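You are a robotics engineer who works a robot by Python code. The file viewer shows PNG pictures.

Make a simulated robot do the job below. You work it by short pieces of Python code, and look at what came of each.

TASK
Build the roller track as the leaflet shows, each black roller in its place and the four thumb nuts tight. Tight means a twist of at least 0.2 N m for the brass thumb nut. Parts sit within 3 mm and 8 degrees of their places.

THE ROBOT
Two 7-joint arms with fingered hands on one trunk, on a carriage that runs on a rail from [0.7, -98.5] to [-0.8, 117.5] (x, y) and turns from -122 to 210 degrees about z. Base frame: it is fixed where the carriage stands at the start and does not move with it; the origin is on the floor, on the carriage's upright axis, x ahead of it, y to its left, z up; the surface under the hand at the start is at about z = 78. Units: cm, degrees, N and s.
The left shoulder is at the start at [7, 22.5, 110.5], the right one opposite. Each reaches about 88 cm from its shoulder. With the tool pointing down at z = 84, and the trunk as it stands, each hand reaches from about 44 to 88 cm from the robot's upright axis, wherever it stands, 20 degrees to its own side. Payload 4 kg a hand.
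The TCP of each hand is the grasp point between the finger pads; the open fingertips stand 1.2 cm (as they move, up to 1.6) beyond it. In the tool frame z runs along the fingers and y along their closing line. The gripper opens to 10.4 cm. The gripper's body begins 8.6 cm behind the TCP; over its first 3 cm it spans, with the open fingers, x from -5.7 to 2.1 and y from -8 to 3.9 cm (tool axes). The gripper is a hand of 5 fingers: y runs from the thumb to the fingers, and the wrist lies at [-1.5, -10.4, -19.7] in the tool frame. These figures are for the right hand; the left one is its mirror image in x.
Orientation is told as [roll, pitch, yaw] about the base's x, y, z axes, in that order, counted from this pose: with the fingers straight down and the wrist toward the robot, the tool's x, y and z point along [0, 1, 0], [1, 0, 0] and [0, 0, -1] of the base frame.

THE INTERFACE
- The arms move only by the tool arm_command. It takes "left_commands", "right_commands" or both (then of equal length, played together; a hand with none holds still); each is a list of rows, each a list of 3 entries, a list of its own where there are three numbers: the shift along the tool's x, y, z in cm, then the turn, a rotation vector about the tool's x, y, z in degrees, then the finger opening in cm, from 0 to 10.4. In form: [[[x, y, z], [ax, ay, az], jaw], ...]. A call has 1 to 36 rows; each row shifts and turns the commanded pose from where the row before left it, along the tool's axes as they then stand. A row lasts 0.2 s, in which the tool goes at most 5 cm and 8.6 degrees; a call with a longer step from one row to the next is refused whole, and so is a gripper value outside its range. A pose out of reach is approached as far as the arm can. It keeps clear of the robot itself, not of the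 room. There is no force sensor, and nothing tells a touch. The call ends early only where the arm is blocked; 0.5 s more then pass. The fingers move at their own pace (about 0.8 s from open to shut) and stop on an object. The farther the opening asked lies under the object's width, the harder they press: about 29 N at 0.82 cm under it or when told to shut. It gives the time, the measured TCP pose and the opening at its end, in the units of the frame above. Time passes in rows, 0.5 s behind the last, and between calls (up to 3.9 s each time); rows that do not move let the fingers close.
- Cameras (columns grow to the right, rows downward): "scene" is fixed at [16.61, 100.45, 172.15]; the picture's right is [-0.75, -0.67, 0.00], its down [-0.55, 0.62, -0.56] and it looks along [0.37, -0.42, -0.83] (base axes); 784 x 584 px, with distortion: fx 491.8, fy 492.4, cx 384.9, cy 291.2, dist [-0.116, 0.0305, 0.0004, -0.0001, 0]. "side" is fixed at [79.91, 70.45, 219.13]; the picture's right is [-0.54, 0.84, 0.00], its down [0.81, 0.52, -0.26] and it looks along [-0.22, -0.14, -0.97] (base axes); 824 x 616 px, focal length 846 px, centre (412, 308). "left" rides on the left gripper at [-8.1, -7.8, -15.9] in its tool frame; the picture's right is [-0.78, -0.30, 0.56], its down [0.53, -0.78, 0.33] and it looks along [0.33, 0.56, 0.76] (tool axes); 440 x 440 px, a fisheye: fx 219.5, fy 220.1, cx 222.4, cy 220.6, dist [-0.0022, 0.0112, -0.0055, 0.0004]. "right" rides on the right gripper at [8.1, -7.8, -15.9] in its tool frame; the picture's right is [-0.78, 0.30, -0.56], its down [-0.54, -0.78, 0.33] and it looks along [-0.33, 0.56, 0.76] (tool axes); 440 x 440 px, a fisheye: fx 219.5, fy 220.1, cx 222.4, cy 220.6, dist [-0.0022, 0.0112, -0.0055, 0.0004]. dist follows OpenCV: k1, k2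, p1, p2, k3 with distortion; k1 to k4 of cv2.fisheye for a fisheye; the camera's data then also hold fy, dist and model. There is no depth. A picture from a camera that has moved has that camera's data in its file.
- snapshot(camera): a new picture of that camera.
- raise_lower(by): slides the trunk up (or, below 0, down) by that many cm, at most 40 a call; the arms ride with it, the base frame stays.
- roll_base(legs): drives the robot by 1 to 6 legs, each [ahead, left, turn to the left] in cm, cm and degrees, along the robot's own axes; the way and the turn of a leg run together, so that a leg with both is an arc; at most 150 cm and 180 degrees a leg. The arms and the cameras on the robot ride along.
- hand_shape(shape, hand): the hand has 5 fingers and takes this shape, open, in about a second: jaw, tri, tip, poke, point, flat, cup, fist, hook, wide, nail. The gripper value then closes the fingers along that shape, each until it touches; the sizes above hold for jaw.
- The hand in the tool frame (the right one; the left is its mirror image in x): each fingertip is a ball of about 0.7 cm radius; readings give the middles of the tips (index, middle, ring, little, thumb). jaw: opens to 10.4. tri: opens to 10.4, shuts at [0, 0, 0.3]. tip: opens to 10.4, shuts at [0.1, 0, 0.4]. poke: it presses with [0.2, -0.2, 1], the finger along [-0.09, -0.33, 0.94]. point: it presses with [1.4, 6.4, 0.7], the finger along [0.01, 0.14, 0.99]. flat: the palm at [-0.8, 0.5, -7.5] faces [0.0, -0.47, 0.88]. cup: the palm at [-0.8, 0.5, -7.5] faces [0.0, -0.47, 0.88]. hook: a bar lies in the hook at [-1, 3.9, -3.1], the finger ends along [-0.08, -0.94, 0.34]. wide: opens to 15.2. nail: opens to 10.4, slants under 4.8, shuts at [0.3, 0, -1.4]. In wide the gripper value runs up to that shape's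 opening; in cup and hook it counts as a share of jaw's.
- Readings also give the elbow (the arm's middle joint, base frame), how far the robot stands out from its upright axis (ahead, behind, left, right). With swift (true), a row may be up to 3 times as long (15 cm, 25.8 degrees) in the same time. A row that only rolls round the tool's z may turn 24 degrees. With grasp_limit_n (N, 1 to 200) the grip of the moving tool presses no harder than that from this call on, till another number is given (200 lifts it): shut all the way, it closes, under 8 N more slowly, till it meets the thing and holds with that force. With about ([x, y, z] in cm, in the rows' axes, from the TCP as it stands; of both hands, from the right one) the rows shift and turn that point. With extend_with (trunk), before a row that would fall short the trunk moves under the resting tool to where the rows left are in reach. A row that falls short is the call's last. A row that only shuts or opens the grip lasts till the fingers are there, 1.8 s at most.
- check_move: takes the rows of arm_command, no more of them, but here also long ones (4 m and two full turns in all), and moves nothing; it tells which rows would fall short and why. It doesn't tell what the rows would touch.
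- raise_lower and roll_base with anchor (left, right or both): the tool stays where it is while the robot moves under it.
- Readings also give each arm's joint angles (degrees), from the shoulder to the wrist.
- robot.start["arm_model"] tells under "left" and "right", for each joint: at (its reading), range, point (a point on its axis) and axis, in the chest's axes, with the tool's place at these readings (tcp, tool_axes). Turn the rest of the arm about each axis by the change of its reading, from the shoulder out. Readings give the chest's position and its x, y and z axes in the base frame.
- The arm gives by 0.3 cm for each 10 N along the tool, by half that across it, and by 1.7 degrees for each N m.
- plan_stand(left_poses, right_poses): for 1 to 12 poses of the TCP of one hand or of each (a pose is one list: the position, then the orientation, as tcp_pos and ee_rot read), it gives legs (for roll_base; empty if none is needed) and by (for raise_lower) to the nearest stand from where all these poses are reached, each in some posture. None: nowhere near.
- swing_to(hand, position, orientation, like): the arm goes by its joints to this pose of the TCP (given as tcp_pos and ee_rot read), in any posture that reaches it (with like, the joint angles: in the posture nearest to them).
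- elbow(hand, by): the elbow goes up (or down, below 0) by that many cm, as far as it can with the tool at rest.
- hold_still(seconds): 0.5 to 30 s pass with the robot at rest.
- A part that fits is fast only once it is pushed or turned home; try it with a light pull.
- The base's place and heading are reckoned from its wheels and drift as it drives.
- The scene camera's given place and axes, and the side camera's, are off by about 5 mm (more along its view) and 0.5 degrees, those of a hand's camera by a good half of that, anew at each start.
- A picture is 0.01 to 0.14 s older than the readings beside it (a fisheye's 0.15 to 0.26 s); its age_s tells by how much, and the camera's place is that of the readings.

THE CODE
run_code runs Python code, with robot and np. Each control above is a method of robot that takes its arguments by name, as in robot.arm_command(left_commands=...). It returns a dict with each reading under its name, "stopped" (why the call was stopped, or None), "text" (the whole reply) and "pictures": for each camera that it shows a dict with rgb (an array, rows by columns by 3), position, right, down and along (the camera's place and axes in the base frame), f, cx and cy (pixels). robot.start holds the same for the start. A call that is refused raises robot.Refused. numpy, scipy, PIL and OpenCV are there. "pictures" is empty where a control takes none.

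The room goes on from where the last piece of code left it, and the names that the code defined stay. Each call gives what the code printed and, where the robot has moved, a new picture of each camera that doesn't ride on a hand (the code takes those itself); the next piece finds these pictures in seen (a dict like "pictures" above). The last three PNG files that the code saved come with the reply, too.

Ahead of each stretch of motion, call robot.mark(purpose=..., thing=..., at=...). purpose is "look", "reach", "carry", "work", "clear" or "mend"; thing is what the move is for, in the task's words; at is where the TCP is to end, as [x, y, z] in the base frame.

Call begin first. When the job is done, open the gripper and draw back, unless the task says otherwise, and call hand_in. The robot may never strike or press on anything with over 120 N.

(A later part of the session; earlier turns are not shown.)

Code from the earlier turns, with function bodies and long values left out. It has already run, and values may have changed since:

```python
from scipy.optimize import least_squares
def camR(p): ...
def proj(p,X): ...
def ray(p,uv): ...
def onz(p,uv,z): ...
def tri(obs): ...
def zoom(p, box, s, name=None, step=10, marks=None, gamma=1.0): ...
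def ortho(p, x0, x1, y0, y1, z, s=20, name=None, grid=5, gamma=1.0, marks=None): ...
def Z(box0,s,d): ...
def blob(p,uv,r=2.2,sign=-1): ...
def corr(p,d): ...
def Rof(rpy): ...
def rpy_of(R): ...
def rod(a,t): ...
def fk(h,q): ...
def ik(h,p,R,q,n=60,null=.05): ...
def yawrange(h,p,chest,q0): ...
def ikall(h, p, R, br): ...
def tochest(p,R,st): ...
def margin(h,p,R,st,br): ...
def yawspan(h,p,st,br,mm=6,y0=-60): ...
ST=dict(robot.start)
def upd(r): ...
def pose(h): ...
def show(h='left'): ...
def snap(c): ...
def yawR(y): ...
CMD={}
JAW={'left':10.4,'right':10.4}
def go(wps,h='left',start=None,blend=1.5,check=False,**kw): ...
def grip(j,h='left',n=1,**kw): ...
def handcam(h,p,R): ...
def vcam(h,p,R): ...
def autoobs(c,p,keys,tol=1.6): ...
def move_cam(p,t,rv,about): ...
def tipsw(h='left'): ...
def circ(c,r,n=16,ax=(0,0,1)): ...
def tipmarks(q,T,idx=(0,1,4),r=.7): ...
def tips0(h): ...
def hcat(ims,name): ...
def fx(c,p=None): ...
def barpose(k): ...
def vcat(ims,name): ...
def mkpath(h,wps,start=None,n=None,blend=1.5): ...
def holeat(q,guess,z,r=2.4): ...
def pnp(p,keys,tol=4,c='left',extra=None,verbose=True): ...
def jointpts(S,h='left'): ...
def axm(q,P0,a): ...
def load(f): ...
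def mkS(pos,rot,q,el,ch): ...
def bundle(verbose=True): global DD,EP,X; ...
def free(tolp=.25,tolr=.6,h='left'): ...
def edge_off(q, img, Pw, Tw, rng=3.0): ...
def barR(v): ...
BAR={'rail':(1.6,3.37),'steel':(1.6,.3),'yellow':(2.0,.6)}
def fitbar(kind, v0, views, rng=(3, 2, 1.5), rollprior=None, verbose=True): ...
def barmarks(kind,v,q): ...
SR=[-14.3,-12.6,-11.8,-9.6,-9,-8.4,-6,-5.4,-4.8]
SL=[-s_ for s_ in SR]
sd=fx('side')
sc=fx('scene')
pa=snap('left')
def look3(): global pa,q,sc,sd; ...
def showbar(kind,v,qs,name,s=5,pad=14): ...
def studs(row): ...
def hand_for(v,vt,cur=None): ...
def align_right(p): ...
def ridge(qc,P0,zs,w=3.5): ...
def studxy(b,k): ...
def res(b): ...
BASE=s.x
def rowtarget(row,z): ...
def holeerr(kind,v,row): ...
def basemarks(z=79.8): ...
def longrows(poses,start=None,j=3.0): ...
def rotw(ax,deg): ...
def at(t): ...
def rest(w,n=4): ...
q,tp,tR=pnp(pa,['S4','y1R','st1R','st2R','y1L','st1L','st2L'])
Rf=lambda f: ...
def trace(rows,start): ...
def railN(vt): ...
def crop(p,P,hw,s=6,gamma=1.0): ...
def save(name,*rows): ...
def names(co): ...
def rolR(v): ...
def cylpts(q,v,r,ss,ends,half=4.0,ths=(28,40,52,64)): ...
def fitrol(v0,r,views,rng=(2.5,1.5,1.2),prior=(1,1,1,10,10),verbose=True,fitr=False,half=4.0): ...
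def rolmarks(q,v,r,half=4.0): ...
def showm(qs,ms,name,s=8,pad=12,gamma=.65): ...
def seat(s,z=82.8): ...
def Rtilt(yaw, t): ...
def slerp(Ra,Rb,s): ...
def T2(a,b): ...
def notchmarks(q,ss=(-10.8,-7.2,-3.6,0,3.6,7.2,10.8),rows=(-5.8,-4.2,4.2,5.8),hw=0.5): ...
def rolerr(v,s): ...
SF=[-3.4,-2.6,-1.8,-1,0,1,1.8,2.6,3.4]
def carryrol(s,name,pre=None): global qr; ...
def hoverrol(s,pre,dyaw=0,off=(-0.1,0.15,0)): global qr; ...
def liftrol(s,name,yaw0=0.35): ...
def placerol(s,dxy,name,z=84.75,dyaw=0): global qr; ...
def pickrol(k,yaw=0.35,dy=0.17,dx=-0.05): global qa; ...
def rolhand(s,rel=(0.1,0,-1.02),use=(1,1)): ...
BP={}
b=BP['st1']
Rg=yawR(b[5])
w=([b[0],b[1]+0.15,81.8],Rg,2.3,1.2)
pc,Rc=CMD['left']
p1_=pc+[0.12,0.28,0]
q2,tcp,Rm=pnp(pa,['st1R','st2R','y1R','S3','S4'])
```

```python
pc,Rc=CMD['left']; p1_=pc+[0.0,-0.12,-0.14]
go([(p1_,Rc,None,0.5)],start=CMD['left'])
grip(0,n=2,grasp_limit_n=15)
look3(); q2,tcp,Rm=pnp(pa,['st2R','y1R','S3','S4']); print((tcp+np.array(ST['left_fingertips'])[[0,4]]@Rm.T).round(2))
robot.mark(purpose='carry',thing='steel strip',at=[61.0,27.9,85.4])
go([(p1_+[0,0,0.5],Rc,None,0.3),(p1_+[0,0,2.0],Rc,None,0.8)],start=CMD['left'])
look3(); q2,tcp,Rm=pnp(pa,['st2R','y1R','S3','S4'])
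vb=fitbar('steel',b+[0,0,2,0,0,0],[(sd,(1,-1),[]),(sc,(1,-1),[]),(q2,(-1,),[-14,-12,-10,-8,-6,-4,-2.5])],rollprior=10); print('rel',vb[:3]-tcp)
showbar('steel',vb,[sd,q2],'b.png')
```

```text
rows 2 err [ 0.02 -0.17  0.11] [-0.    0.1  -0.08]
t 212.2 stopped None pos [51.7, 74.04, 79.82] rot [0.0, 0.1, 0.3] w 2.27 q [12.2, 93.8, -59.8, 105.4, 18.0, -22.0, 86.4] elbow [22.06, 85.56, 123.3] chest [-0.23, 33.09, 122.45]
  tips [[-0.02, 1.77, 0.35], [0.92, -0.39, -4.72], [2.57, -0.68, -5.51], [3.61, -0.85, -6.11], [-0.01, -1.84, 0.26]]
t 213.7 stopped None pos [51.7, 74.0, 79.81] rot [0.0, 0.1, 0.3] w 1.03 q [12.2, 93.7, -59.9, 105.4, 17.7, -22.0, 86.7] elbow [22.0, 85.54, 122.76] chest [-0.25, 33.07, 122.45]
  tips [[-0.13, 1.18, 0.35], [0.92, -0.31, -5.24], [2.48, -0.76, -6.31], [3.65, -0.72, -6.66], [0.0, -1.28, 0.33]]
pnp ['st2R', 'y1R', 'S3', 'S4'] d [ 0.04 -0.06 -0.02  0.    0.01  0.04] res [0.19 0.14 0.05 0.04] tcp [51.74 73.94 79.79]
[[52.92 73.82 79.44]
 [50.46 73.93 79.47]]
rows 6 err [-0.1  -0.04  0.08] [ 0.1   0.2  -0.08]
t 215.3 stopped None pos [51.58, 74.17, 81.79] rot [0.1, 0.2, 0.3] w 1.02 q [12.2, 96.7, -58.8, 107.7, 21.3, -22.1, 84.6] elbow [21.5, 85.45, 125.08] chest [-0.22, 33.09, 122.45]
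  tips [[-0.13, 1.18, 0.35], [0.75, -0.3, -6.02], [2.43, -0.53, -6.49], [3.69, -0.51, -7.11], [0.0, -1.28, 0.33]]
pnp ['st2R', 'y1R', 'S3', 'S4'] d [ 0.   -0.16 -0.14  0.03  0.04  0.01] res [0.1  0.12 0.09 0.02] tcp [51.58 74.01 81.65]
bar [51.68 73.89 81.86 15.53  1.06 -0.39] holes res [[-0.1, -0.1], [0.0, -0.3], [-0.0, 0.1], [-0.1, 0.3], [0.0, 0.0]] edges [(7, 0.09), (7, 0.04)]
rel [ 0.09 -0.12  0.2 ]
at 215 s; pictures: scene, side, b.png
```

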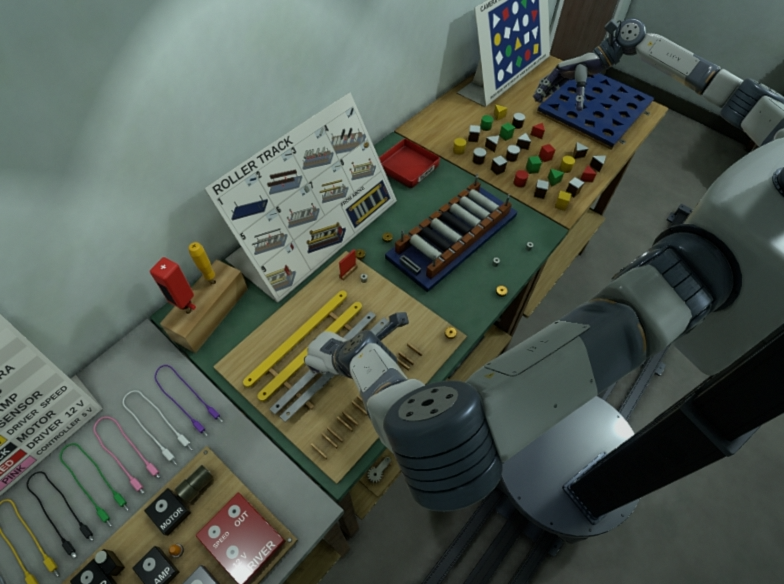

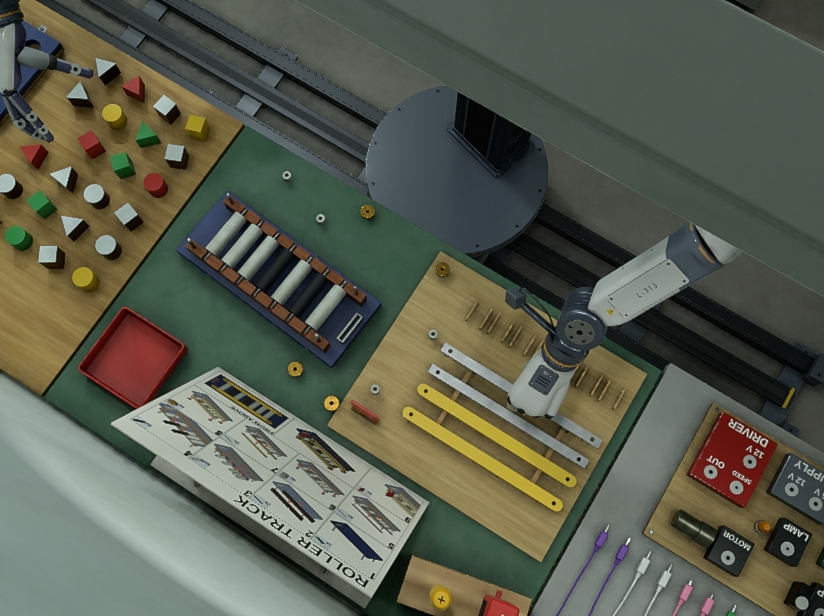

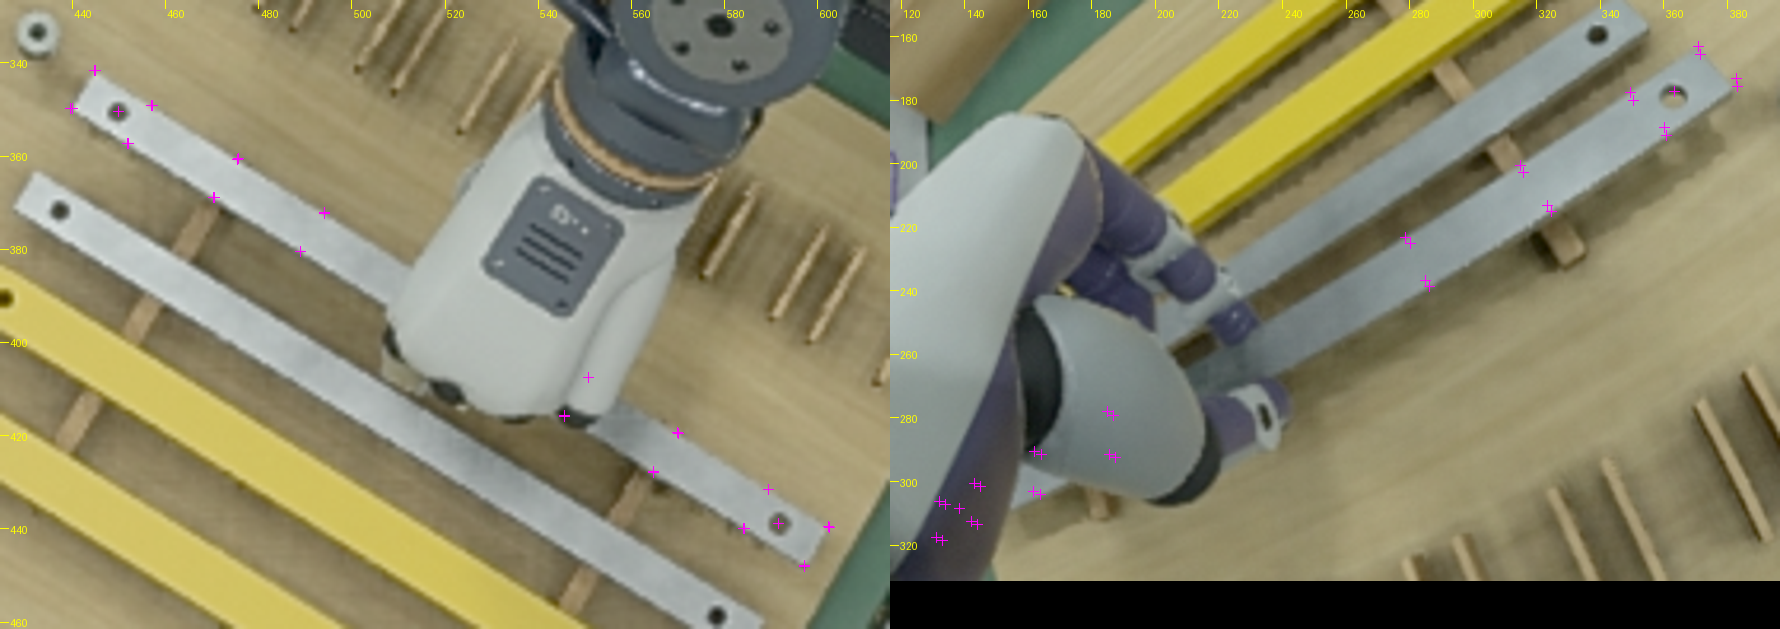

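```python
def fitstrip(kind,v0,views,rng=(2.5,1.5,1.2),prior=(2,2,2,20,10,10),verbose=True,rh=0.35):
    # views: (camera, holes by dark blob, holes by rim, places along the bar, ends)
    Wd,H=BAR[kind]; v0=np.array(v0,float); v=v0.copy()
    for it,rg in enumerate(rng):
        obs=[];hob=[]; R=barR(v)
        for q,holes,rims,ss,ends in views:
            img=q['rgb'].astype(np.float32); L=[];Tn=[];tag=[];sig=[]
            for sg in holes:
                Pw=v[:3]+R@[0,13.5*sg,0]; d=np.linalg.norm(Pw-q['position']); r=max(2.3,0.33/d*q['f']+1.0)
                hob.append((q,np.array([0,13.5*sg,0.]),blob(q,blob(q,proj(q,Pw),r+(.8 if it==0 else 0)),r)))
            cl=R.T@(q['position']-v[:3]); cs=np.array([[-Wd/2,0],[Wd/2,0],[-Wd/2,-H],[Wd/2,-H]]); an=np.arctan2(cs[:,0]-cl[0],cl[2]-cs[:,1])
            for e,t in ((an.argmin(),'a'),(an.argmax(),'b')):
                for s_ in ss: L.append([cs[e,0],s_,cs[e,1]]); Tn.append([0,1,0]); tag.append(t)
            for sg in rims:
                for th in np.radians(np.arange(0,360,30)): L.append([rh*np.cos(th),13.5*sg+rh*np.sin(th),0]); Tn.append([-np.sin(th),np.cos(th),0]); tag.append('rim')
            for sg in ends:
                zz=0 if sg*cl[1]<15 else -H
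                if kind=='steel':
                    for x_ in (-.4,0,.4): L.append([x_,15*sg,zz]); Tn.append([1,0,0]); tag.append('end')
                else:
                    for th in np.radians([-50,-25,0,25,50]): L.append([np.sin(th),sg*(14+np.cos(th)),zz]); Tn.append([np.cos(th),-sg*np.sin(th),0]); tag.append('end')
            if L:
                L=np.array(L,float); uv,n,ok=edge_off(q,img,v[:3]+L@R.T,np.array(Tn,float)@R.T,rg); obs.append((q,L[ok],uv[ok],n[ok],np.array(tag)[ok]))
        def rs(v,o): return ((proj(o[0],v[:3]+o[1]@barR(v).T)-o[2])*o[3]).sum(1)
        def res(v):
            R=barR(v); return np.concatenate([(proj(q,v[:3]+R@L)-b)/.15 for q,L,b in hob]+[rs(v,o)/.4 for o in obs if len(o[1])]+[(v-v0)/prior])
        v=least_squares(res,v,loss='cauchy' if it else 'soft_l1').x
    R=barR(v)
    if verbose: print('bar',v.round(2),'holes',[np.round(proj(q,v[:3]+R@L)-b,1).tolist() for q,L,b in hob],[{t:(int((o[4]==t).sum()),round(float(np.median(rs(v,o)[o[4]==t])),2)) for t in np.unique(o[4]).tolist()} for o in obs if len(o[1])])
    return v
SE=[-14,-12.5,-11,-7.5,-6.5,6.5,7.5,11,12.5,14]; SQ=[-14.3,-12.5,-11,-7.5,-6,-4.5,-3]
print('check on st2:'); fitstrip('steel',BP['st2'],[(sd,(1,-1),(),SE,(1,-1)),(sc,(1,-1),(),[],()),(q2,(),(-1,),SQ,(-1,))])
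for r0 in (0,15):
    vb[3]=r0; vb=fitstrip('steel',vb,[(sd,(1,-1),(),SE,(1,-1)),(sc,(1,-1),(),[],()),(q2,(),(-1,),SQ,(-1,))])
print(vb[:3]-tcp)
hcat([zoom(q2,(330,150,395,215),12,step=10,gamma=.7),zoom(q2,(200,230,265,295),12,step=10,gamma=.7)],'b.png')
```

```text
check on st2:
bar [55.35 73.93 79.77  4.99  0.07  0.36] holes [[0.1, -0.0], [0.1, 0.0], [-0.0, -0.0], [0.0, 0.0]] [{'a': (10, -0.07), 'b': (10, 0.22), 'end': (6, -0.05)}, {'a': (1, -0.9), 'b': (7, -0.12), 'end': (3, 0.33), 'rim': (12, 0.11)}]
bar [51.68 73.91 81.76  6.79  1.65 -0.41] holes [[-0.0, -0.0], [0.1, 0.1], [-0.1, 0.0], [-0.2, 1.0]] [{'a': (10, -0.12), 'b': (10, 0.29), 'end': (6, -0.03)}, {'a': (3, -0.59), 'b': (7, 0.02), 'end': (3, 0.28), 'rim': (12, -0.22)}]
bar [51.68 73.91 81.77  7.46  1.63 -0.41] holes [[0.0, -0.0], [0.1, 0.1], [-0.2, 0.0], [-0.2, 0.9]] [{'a': (9, 0.0), 'b': (10, 0.14), 'end': (6, -0.05)}, {'a': (6, -0.86), 'b': (7, 0.07), 'end': (2, 0.22), 'rim': (12, -0.2)}]
[ 0.1  -0.09  0.12]
at 215 s; pictures: b.png
```

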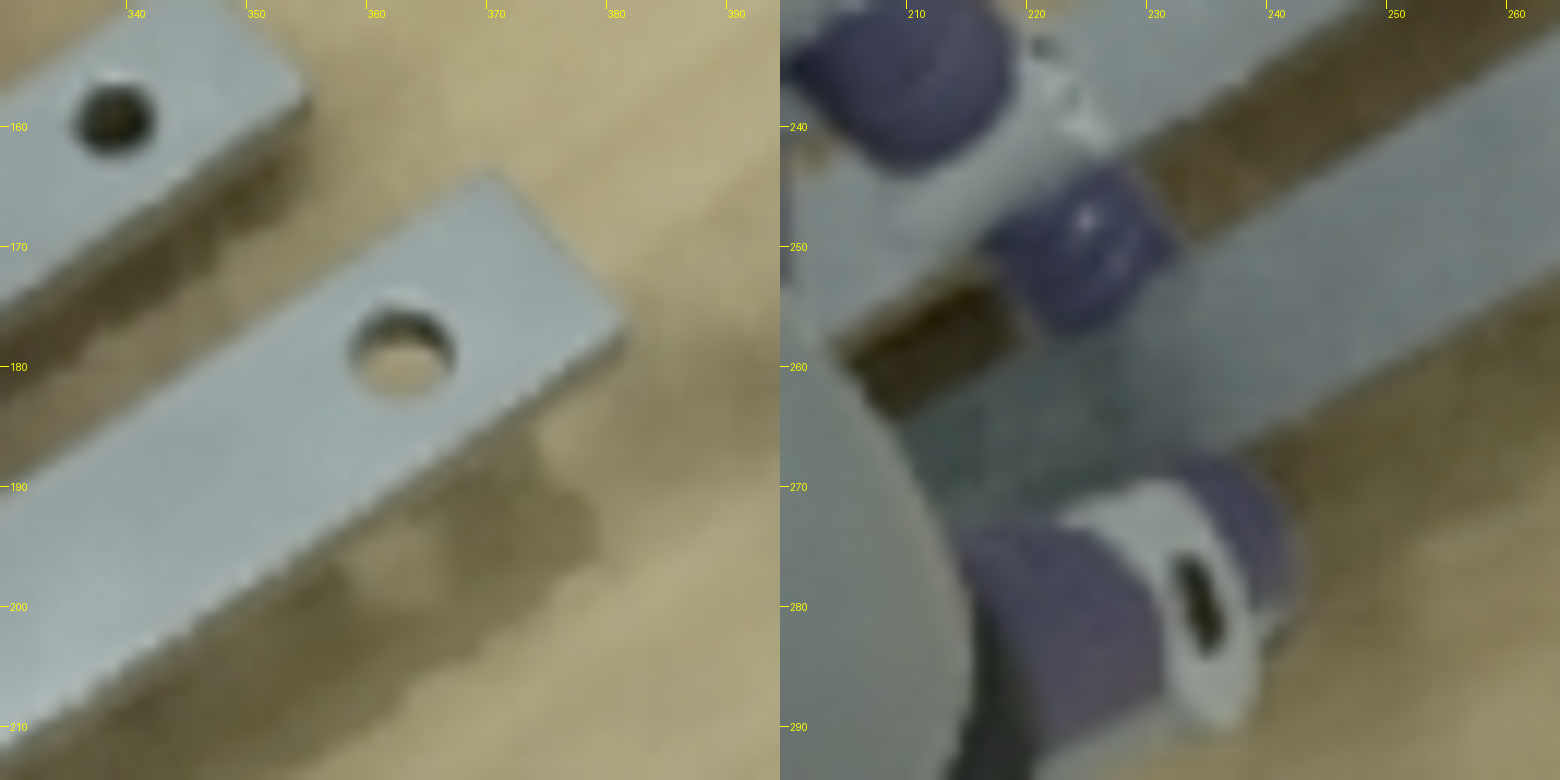

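```python
def tgt(row,zb,kind,roll=0): 
    vt=np.array(rowtarget(row,zb+BAR[kind][1]),float); vt[3]=roll; return vt
vt=tgt('F',87.9,'steel',vb[3]); pc,Rc=CMD['left']
pt,Rt=hand_for(vb,vt,CMD['left']); pt[1]-=0.15; print(pt)
w=(pt,Rt,None,1.2)
wps=[(pc+[1,-3,5.5],Rc,None,3),([55.5,58,90],Rt,None,4),(pt+[-0.2,2,1.6],Rt,None,4),w]+rest(w,4)
go(wps,start=CMD['left'],check=True); go(wps,start=CMD['left'])
look3(); qr=align_right(snap('right'))
showbar('steel',vt,[sd,sc,qr],'a.png')
zoom(q,(140,120,420,340),4.5,'b.png',step=20,gamma=.7,marks=np.vstack([barmarks('steel',vt,q),proj(q,np.array([np.r_[studxy(BASE,k),z_] for k in ('FR','NR') for z_ in (86.85,83.2)]))]))
```

```text
[61.04 28.07 88.13]
18 every row is in reach
left fingertips at the last pose, as now bent (base frame): [[62.3, 27.8, 87.8], [60.9, 29.0, 94.0], [60.7, 30.7, 94.6], [60.8, 31.9, 95.2], [59.8, 28.1, 87.9]]
rows 18 err [ 0.04 -0.06  0.06] [0.13 0.07 0.3 ]
t 219.2 stopped None pos [61.08, 28.01, 88.19] rot [-1.5, 0.1, -3.3] w 1.02 q [45.8, 24.8, -55.1, 96.6, 18.3, -86.4, 63.3] elbow [38.33, 59.53, 101.42] chest [-0.22, 33.1, 122.5]
  tips [[-0.13, 1.18, 0.35], [0.75, -0.3, -6.02], [2.43, -0.53, -6.49], [3.69, -0.51, -7.11], [0.0, -1.28, 0.33]]
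right shift [[-0.3799999952316284, -0.019999999552965164], [-0.6100000143051147, -0.029999999329447746], [-0.699999988079071, 0.07000000029802322]]
at 219 s; pictures: scene, side, a.png, b.png
```

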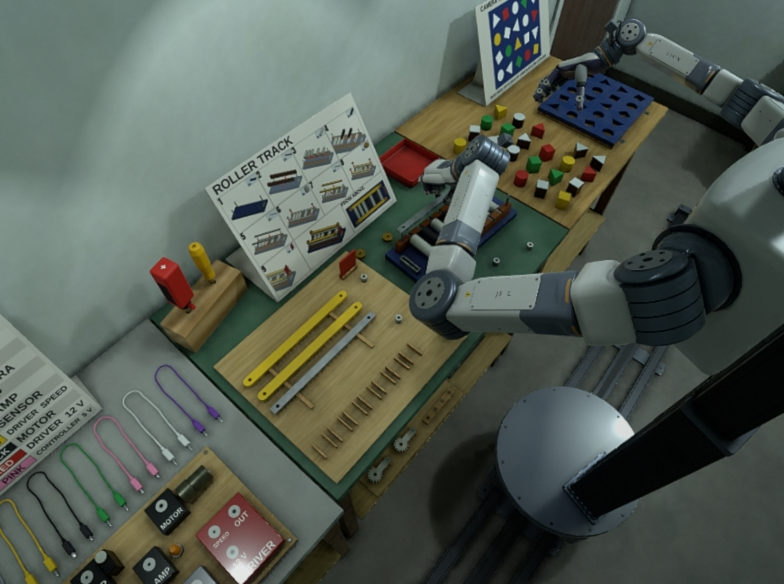

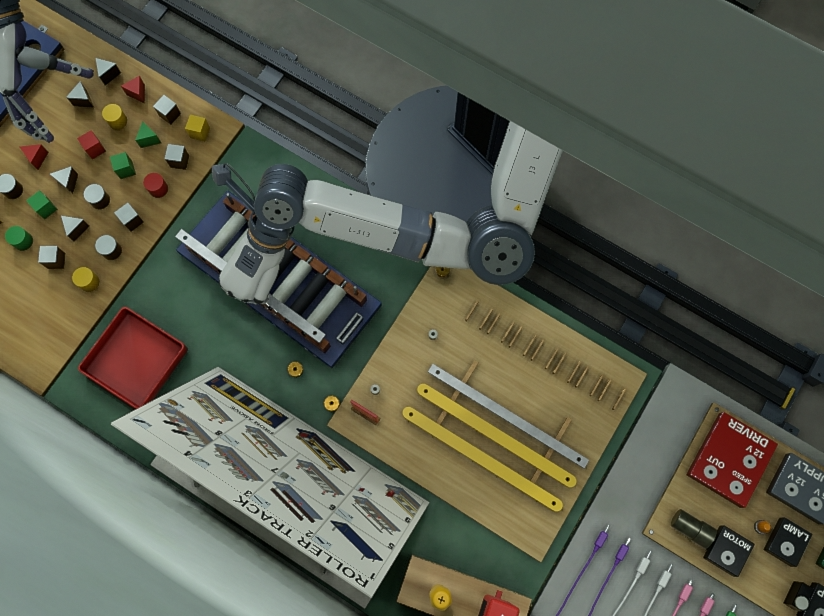

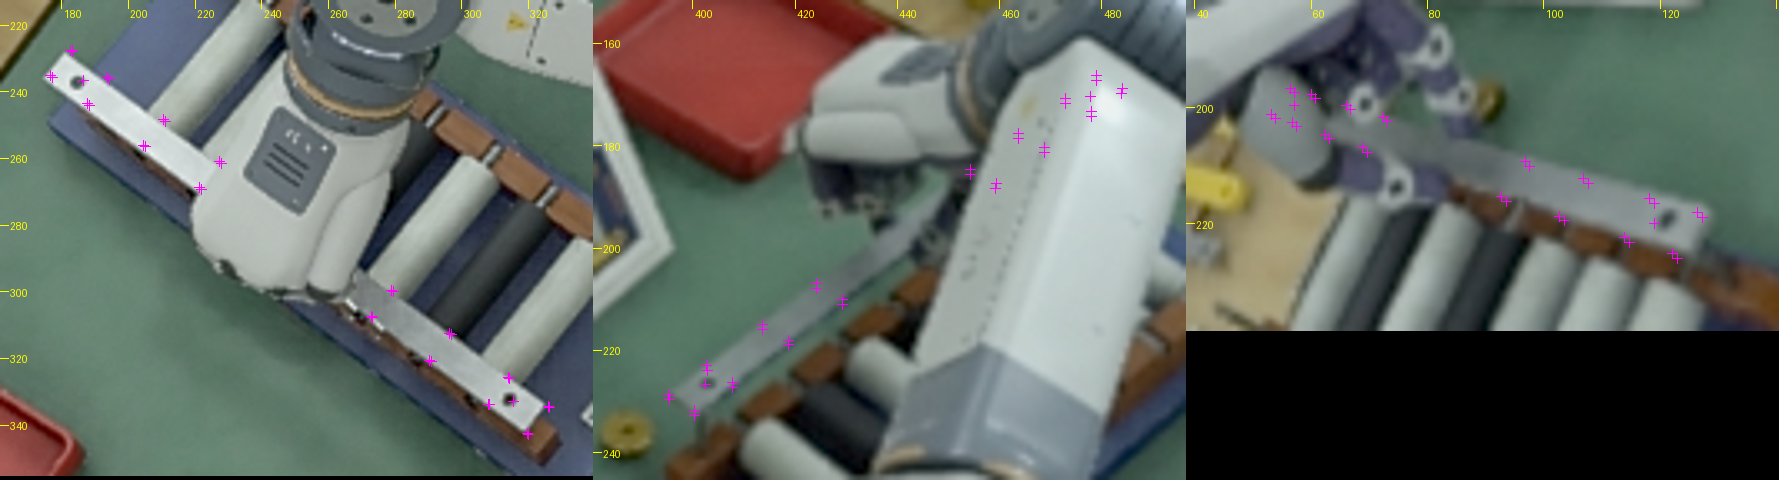

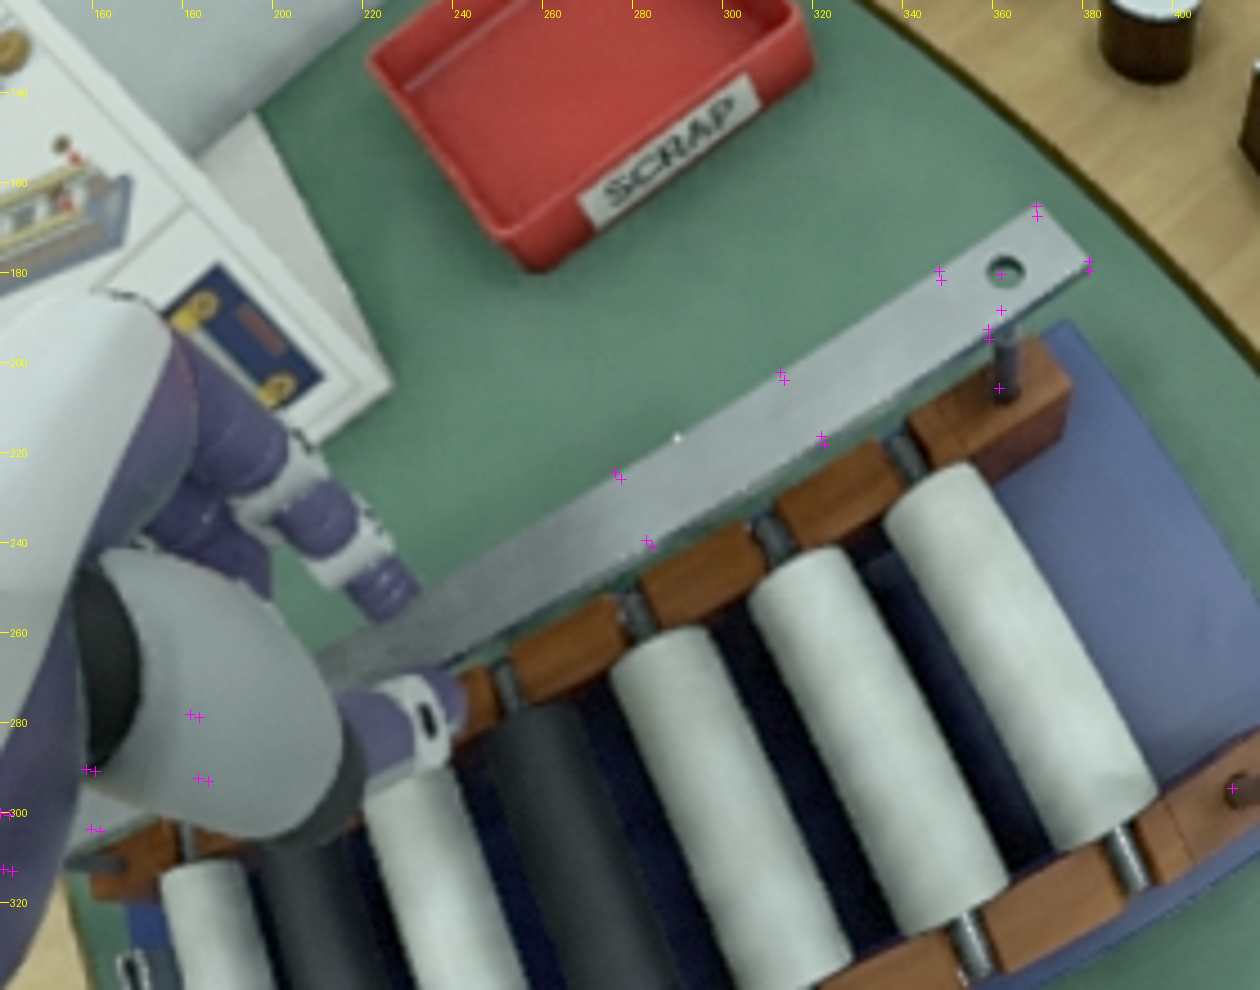

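```python
SS=[-14,-12.5,-11,-9.5,-8,-6.5,8,9.5,11,12.5,14]
def stripfit(kind,v0,scL=True,scR=False,verbose=True):
    hs=tuple(h for h,u in ((1,scL),(-1,scR)) if u)
    v_=fitstrip(kind,v0,[(sd,(1,-1),(),SS,(1,-1)),(sc,hs,(),[],()),(qr,(-1,),(),[-14,-12.5,-11,-9,-7,-5],())],prior=(2,2,2,3,10,10),verbose=verbose); return v_
vt[3]=3
vb=stripfit('steel',vt); print(holeerr('steel',vb,'F'))
vb2=fitstrip('steel',vb,[(sd,(1,-1),(),SS,(1,-1)),(sc,(1,),(),[],()),(q,(),(-1,),SQ,(-1,))],prior=(2,2,2,3,10,10)); print(holeerr('steel',vb2,'F'))
```

```text
bar [61.14 27.69 88.05  2.56 -0.   -3.89] holes [[-0.0, -0.0], [-0.0, 0.0], [0.1, -0.0], [-0.3, 0.0]] [{'a': (11, 0.13), 'b': (11, -0.02), 'end': (6, -0.02)}, {'a': (6, -0.02), 'b': (6, -0.05)}]
{'L': array([-0.01, -0.22, 87.75]), 'R': array([ 0.22, -0.24, 87.75])}
bar [61.13 27.67 87.9  10.86  0.49 -3.96] holes [[-0.1, 0.0], [0.4, 0.4], [0.1, -0.0]] [{'a': (11, 0.04), 'b': (11, -0.05), 'end': (6, -0.23)}, {'a': (7, -0.45), 'b': (7, 0.05), 'end': (3, 0.04), 'rim': (12, -0.03)}]
{'L': array([-0.04, -0.24, 87.72]), 'R': array([ 0.15, -0.26, 87.49])}
at 219 s; pictures: none, as the robot has not moved
```

```python
def adjust(kind,v,row,zb,gain=1.0,speed=0.5,nrest=4,extra=(0,0,0)):
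    vt=tgt(row,zb,kind,v[3]); vt[[0,1,5]]=v[[0,1,5]]+gain*(vt[[0,1,5]]-v[[0,1,5]])
    # rotate about the bar's own middle, measured in the commanded frame
    pt,Rt=hand_for(v,vt,CMD['left']); w=(pt+extra,Rt,None,speed); go([w]+rest(w,nrest),start=CMD['left']); return vt
def see3():
    global qr
    look3(); qr=align_right(snap('right'))
vt=adjust('steel',vb,'F',87.25)
see3(); vb=stripfit('steel',vt); print(holeerr('steel',vb,'F'))
zoom(q,(330,150,400,220),10,'b.png',step=10,gamma=.7)
```

```text
rows 4 err [-0.01 -0.07  0.13] [ 0.22 -0.04  0.29]
t 220.1 stopped None pos [60.91, 28.23, 87.76] rot [-1.4, 0.0, -3.8] w 1.02 q [45.7, 25.8, -55.9, 96.9, 18.8, -85.4, 63.6] elbow [38.34, 59.81, 101.59] chest [-0.22, 33.09, 122.54]
  tips [[-0.13, 1.18, 0.35], [0.75, -0.3, -6.02], [2.43, -0.53, -6.49], [3.69, -0.51, -7.11], [0.0, -1.28, 0.33]]
right shift [[-0.38999998569488525, -0.009999999776482582], [-0.5699999928474426, -0.019999999552965164], [-0.6600000262260437, 0.07999999821186066]]
bar [61.03 27.99 87.63  1.92 -0.18 -4.41] holes [[-0.0, -0.1], [-0.0, 0.1], [-0.1, -0.0], [-0.3, 0.1]] [{'a': (11, 0.14), 'b': (11, -0.01), 'end': (6, 0.01)}, {'a': (6, 0.0), 'b': (6, -0.15)}]
{'L': array([ 0.01,  0.07, 87.29]), 'R': array([-0.  ,  0.07, 87.37])}
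at 220 s; pictures: scene, side, b.png
```

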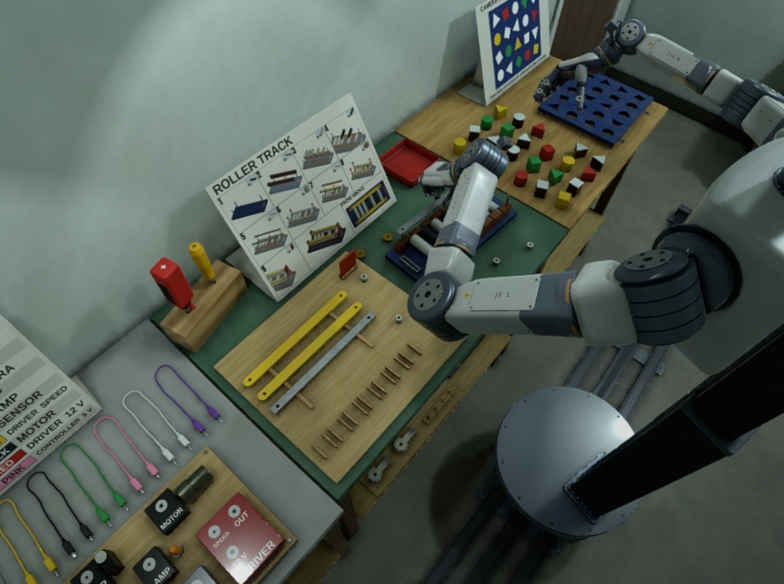

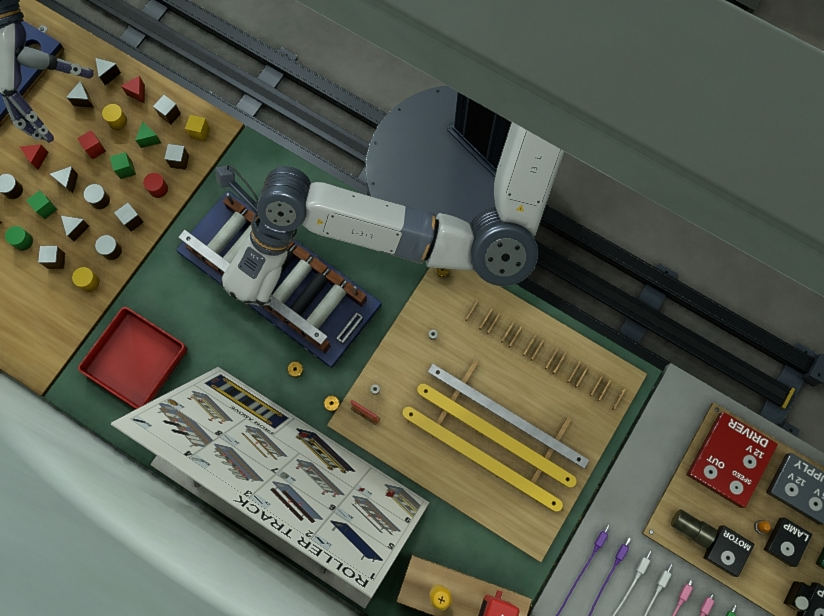

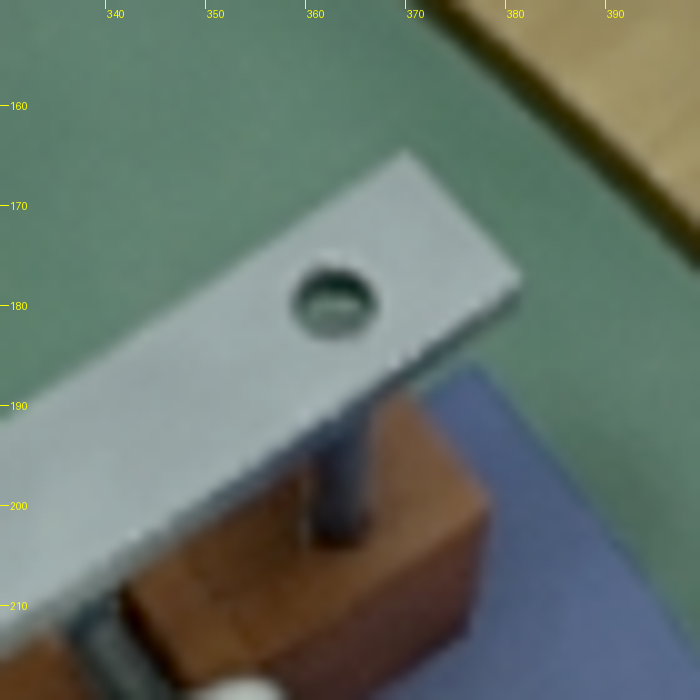

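```python
pc,Rc=CMD['left']
go([(pc+[0,-0.05,-1.25],Rc,None,0.35)],start=CMD['left'])
see3(); vt=np.array(vb); vt[2]-=1.25
vb=fitstrip('steel',vt,[(sd,(),(),SS,(1,-1)),(qr,(),(),[-14,-12.5,-11,-9,-7,-5],()),(sc,(),(),[8,9.5,11,12.5,14],())],prior=(2,2,2,3,10,10)); print(holeerr('steel',vb,'F'))
FLp=np.r_[studxy(BASE,'FL'),86.5]; FRp=np.r_[studxy(BASE,'FR'),86.5]
save('a.png',[crop(sd,FLp,15,12,.8),crop(sc,FLp,15,12,.8),crop(sd,FRp,15,12,.8),crop(q,FRp,30,6,.8)])
```

```text
rows 6 err [ 0.08 -0.01  0.35] [-0.08 -0.12  0.29]
t 221.6 stopped None pos [61.0, 28.24, 86.73] rot [-1.7, -0.1, -3.8] w 1.05 q [44.9, 25.6, -56.2, 96.0, 18.0, -83.9, 63.8] elbow [37.97, 59.89, 101.08] chest [-0.23, 32.99, 122.49]
  tips [[-0.13, 1.18, 0.35], [0.75, -0.3, -6.02], [2.43, -0.53, -6.49], [3.69, -0.51, -7.11], [0.0, -1.28, 0.33]]
right shift [[-0.2800000011920929, -0.019999999552965164], [-0.44999998807907104, -0.17000000178813934], [-0.5199999809265137, -0.009999999776482582]]
bar [61.09 27.98 86.79  2.68  0.13 -4.32] holes [] [{'a': (11, 0.16), 'b': (11, -0.03), 'end': (6, 0.0)}, {'a': (6, -0.04), 'b': (6, -0.13)}, {'a': (5, -0.24), 'b': (5, 0.17)}]
{'L': array([ 0.04,  0.07, 86.52]), 'R': array([ 0.07,  0.06, 86.46])}
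at 222 s; pictures: scene, side, a.png
```

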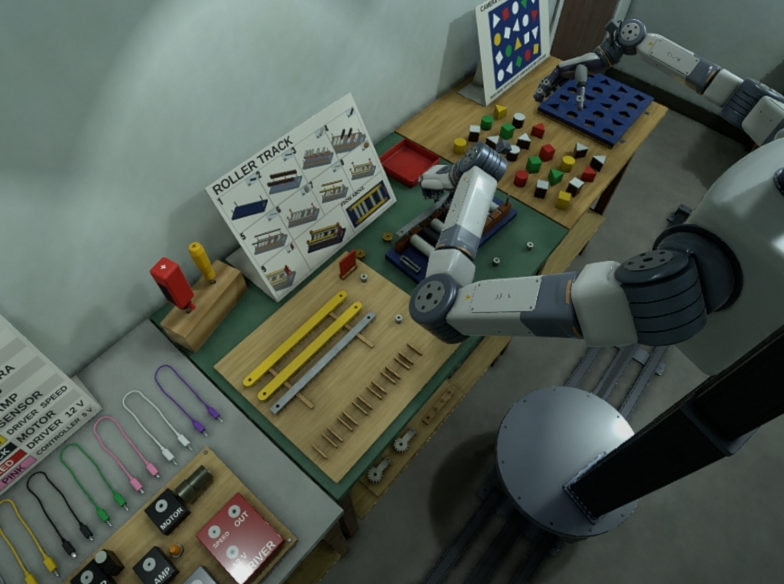

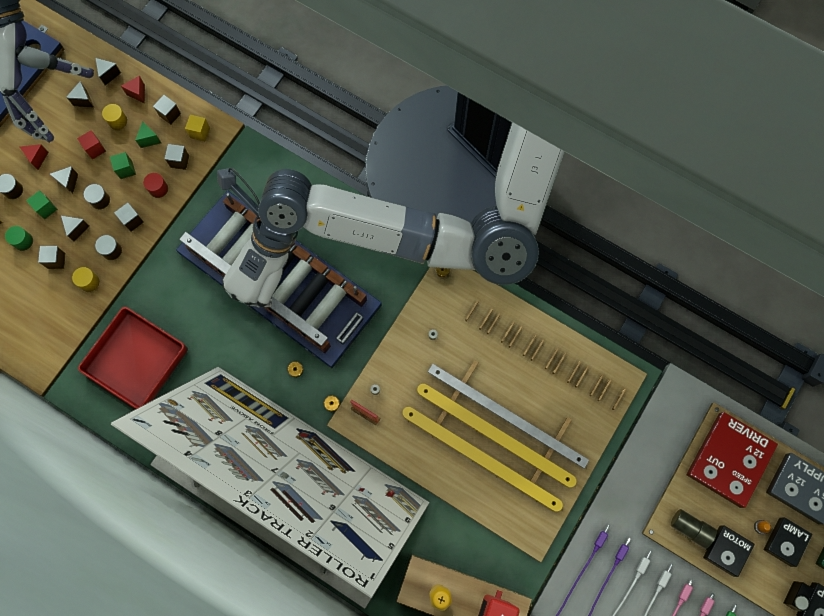

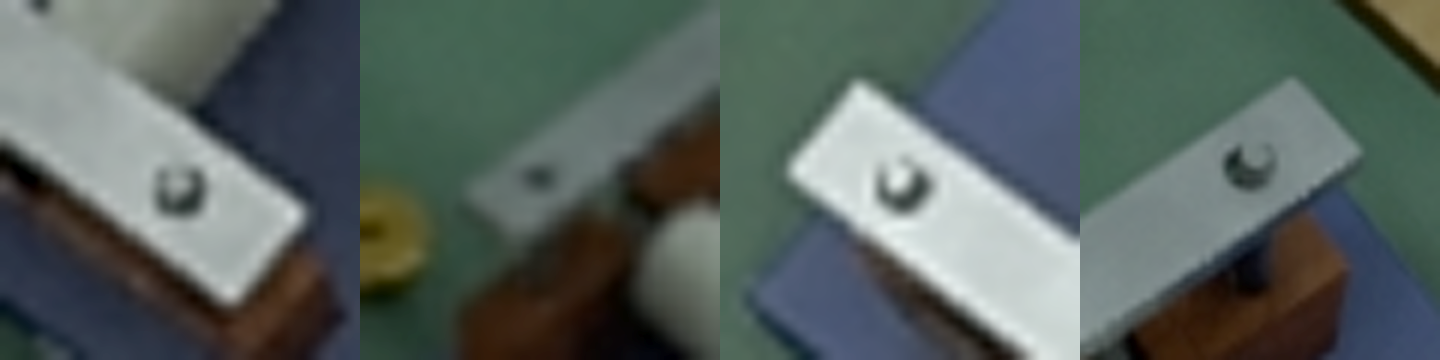

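```python
pc,Rc=CMD['left']; p1_=pc+[-0.04,-0.1,0.05]
go([(p1_,Rc,None,0.1),(p1_+[0,0,-1.0],Rc,None,0.35)],start=CMD['left'])
see3(); vt=np.array(vb); vt[2]-=1.1
vb=fitstrip('steel',vt,[(sd,(),(),SS,(1,-1)),(qr,(),(),[-14,-12.5,-11,-9,-7,-5],()),(sc,(),(),[8,9.5,11,12.5,14],())],prior=(2,2,2,3,10,10)); print(holeerr('steel',vb,'F'))
save('a.png',[crop(sd,FLp,15,12,.8),crop(sc,FLp,15,12,.8),crop(sd,FRp,15,12,.8),crop(q,FRp,30,6,.8)])
```

```text
rows 6 err [ 0.01 -0.11  0.11] [0.23 0.06 0.39]
t 223.1 stopped None pos [60.89, 28.04, 85.54] rot [-1.4, 0.1, -3.7] w 1.0 q [44.0, 25.2, -56.6, 95.0, 17.0, -82.9, 64.2] elbow [37.64, 59.65, 100.68] chest [-0.2, 33.1, 122.5]
  tips [[-0.13, 1.18, 0.35], [0.75, -0.3, -6.02], [2.43, -0.53, -6.49], [3.69, -0.51, -7.11], [-0.12, -1.26, 0.23]]
right shift [[-0.30000001192092896, 0.009999999776482582], [-0.49000000953674316, -0.019999999552965164], [-0.5400000214576721, 0.12999999523162842]]
bar [61.02 27.86 85.55  3.16  2.94 -4.37] holes [] [{'a': (11, 0.15), 'b': (11, -0.03), 'end': (6, 0.2)}, {'a': (5, -0.31), 'b': (6, -0.07)}, {'a': (5, -0.06), 'b': (5, 0.19)}]
{'L': array([-0.02, -0.06, 85.95]), 'R': array([-0.01, -0.02, 84.56])}
at 223 s; pictures: scene, side, a.png
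```

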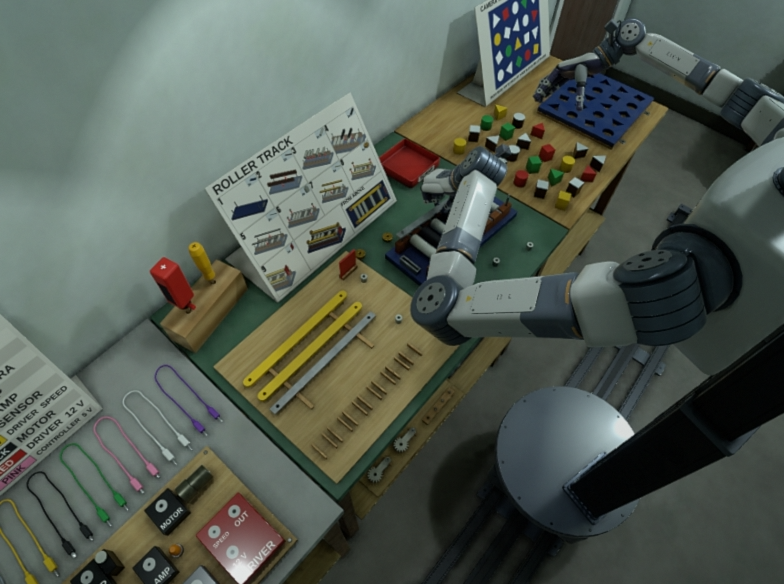

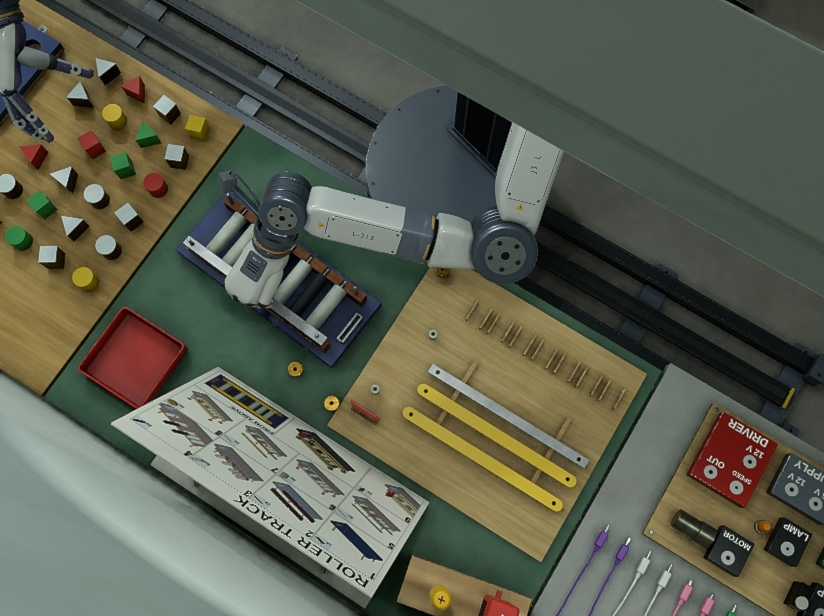

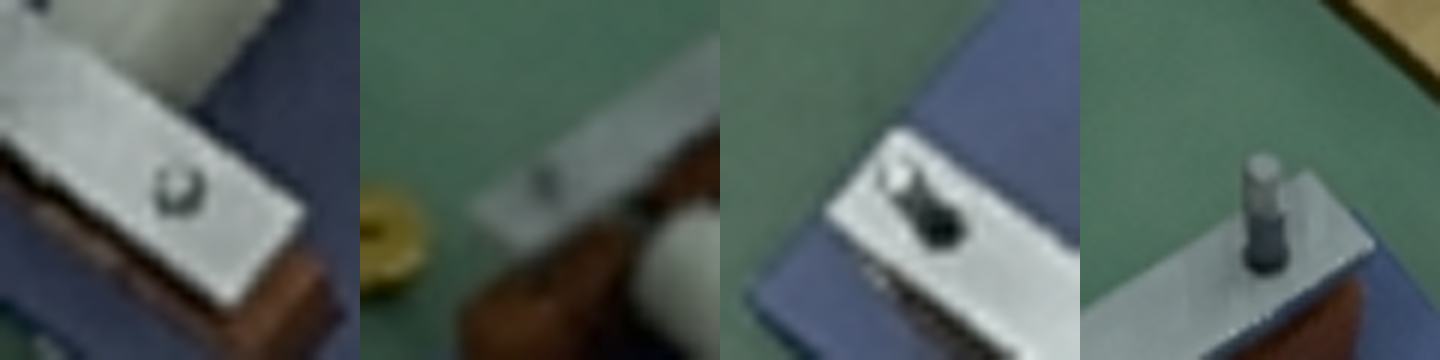

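```python
pc,Rc=CMD['left']; p1_=pc+[0.01,0.07,0.0]; ax=barR(vb)[:,0]
go([(p1_,Rc,None,0.1),(p1_+[0,0,-0.1],rotw(ax,-3.2)@Rc,None,0.3,1.2)],start=CMD['left'])
see3(); vt=np.array(vb); vt[4]=1
def stripfit2(kind,vt,rng=(3,2,1.5,1.2)): return fitstrip(kind,vt,[(sd,(),(),SS,(1,-1)),(qr,(),(),[-14,-12.5,-11,-9,-7,-5],()),(sc,(),(),[8,9.5,11,12.5,14],())],prior=(2,2,2,3,10,10),rng=rng)
vb=stripfit2('steel',vt); print(holeerr('steel',vb,'F'))
save('a.png',[crop(sd,FLp,15,12,.8),crop(sc,FLp,15,12,.8),crop(sd,FRp,15,12,.8),crop(q,FRp,30,6,.8)])
```

```text
rows 5 err [0.13 0.08 0.04] [0.13 0.16 0.31]
t 224.4 stopped None pos [61.02, 28.3, 85.37] rot [-4.7, 0.2, -3.6] w 0.96 q [42.5, 26.6, -55.1, 96.0, 18.0, -79.9, 64.9] elbow [36.8, 60.69, 100.37] chest [-0.37, 33.08, 122.52]
  tips [[-0.43, 1.16, 0.55], [0.75, -0.3, -6.02], [2.43, -0.53, -6.49], [3.69, -0.51, -7.11], [-0.15, -1.31, 0.27]]
right shift [[-0.3199999928474426, -0.03999999910593033], [-0.5, 0.029999999329447746], [-0.5699999928474426, 0.14000000059604645]]
bar [61.02 27.86 85.34  3.38  3.45 -4.41] holes [] [{'a': (11, 0.14), 'b': (11, -0.04), 'end': (6, 0.0)}, {'a': (6, -0.32), 'b': (6, 0.01)}, {'a': (5, 0.07), 'b': (5, 0.11)}]
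{'L': array([-0.02, -0.06, 85.85]), 'R': array([-0.03, -0.01, 84.22])}
at 224 s; pictures: scene, side, a.png
```

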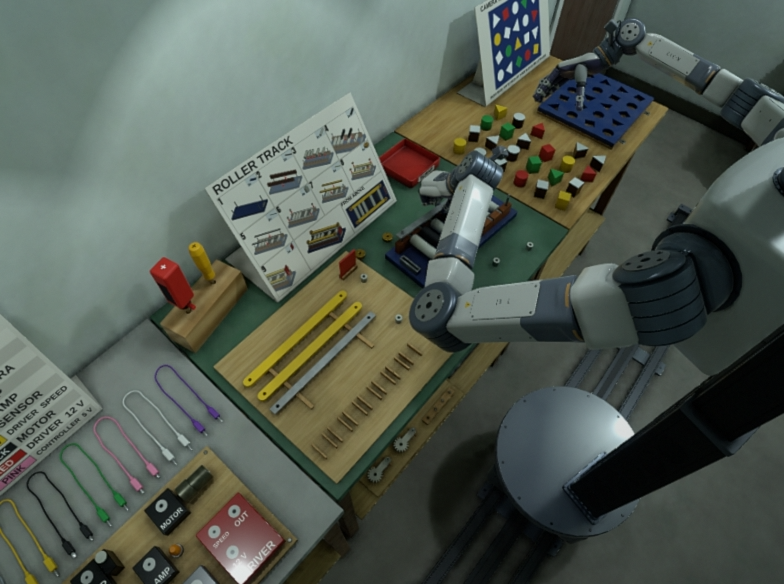

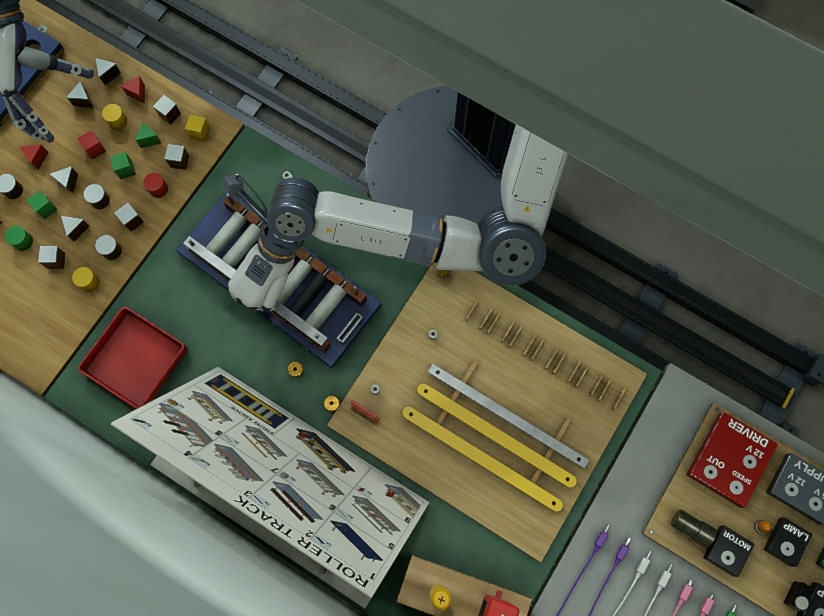

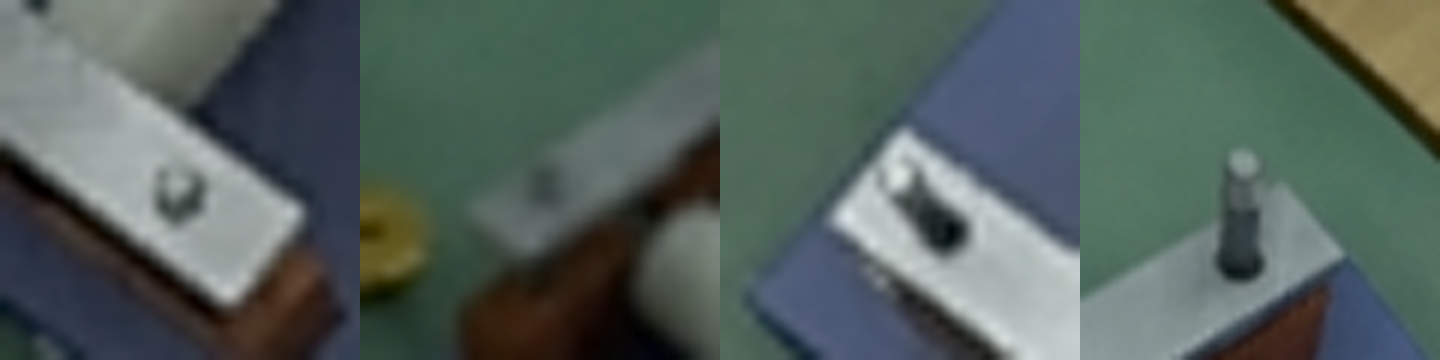

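```python
robot.mark(purpose='mend',thing='steel strip',at=[61.0,28.1,85.9])
pc,Rc=CMD['left']; p1_=pc+[-0.05,-0.17,0.0]
go([(p1_,Rc,None,0.15),(p1_+[0,0,0.4],rotw(ax,-2.0)@Rc,None,0.15,0.8)],start=CMD['left'])
see3(); vt=np.array(vb); vt[2]+=.4; vt[4]=2.5
vb=stripfit2('steel',vt); print(holeerr('steel',vb,'F'))
save('a.png',[crop(sd,FLp,15,12,.8),crop(sc,FLp,15,12,.8),crop(sd,FRp,15,12,.8),crop(q,FRp,30,6,.8)])
zoom(q,(140,200,280,330),7,'b.png',step=20,gamma=.7)
```

```text
rows 6 err [ 0.26  0.17 -0.01] [ 0.2  -0.36  0.51]
t 226.0 stopped None pos [61.1, 28.22, 85.72] rot [-6.6, -0.3, -3.3] w 1.0 q [41.9, 27.1, -54.1, 96.9, 18.3, -79.0, 65.6] elbow [36.7, 61.01, 100.13] chest [-0.36, 33.07, 122.52]
  tips [[-0.43, 1.16, 0.55], [0.75, -0.3, -6.02], [2.43, -0.53, -6.49], [3.69, -0.51, -7.11], [-0.15, -1.31, 0.27]]
right shift [[-0.30000001192092896, 0.009999999776482582], [-0.4099999964237213, 0.019999999552965164], [-0.49000000953674316, 0.1599999964237213]]
bar [61.03 27.83 85.69  3.5   1.88 -4.37] holes [] [{'a': (11, 0.13), 'b': (11, -0.06), 'end': (6, 0.01)}, {'a': (6, -0.07), 'b': (6, 0.01)}, {'a': (5, -0.02), 'b': (5, 0.13)}]
{'L': array([-0.01, -0.09, 85.84]), 'R': array([-0.  , -0.07, 84.95])}
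at 226 s; pictures: scene, side, a.png, b.png
```

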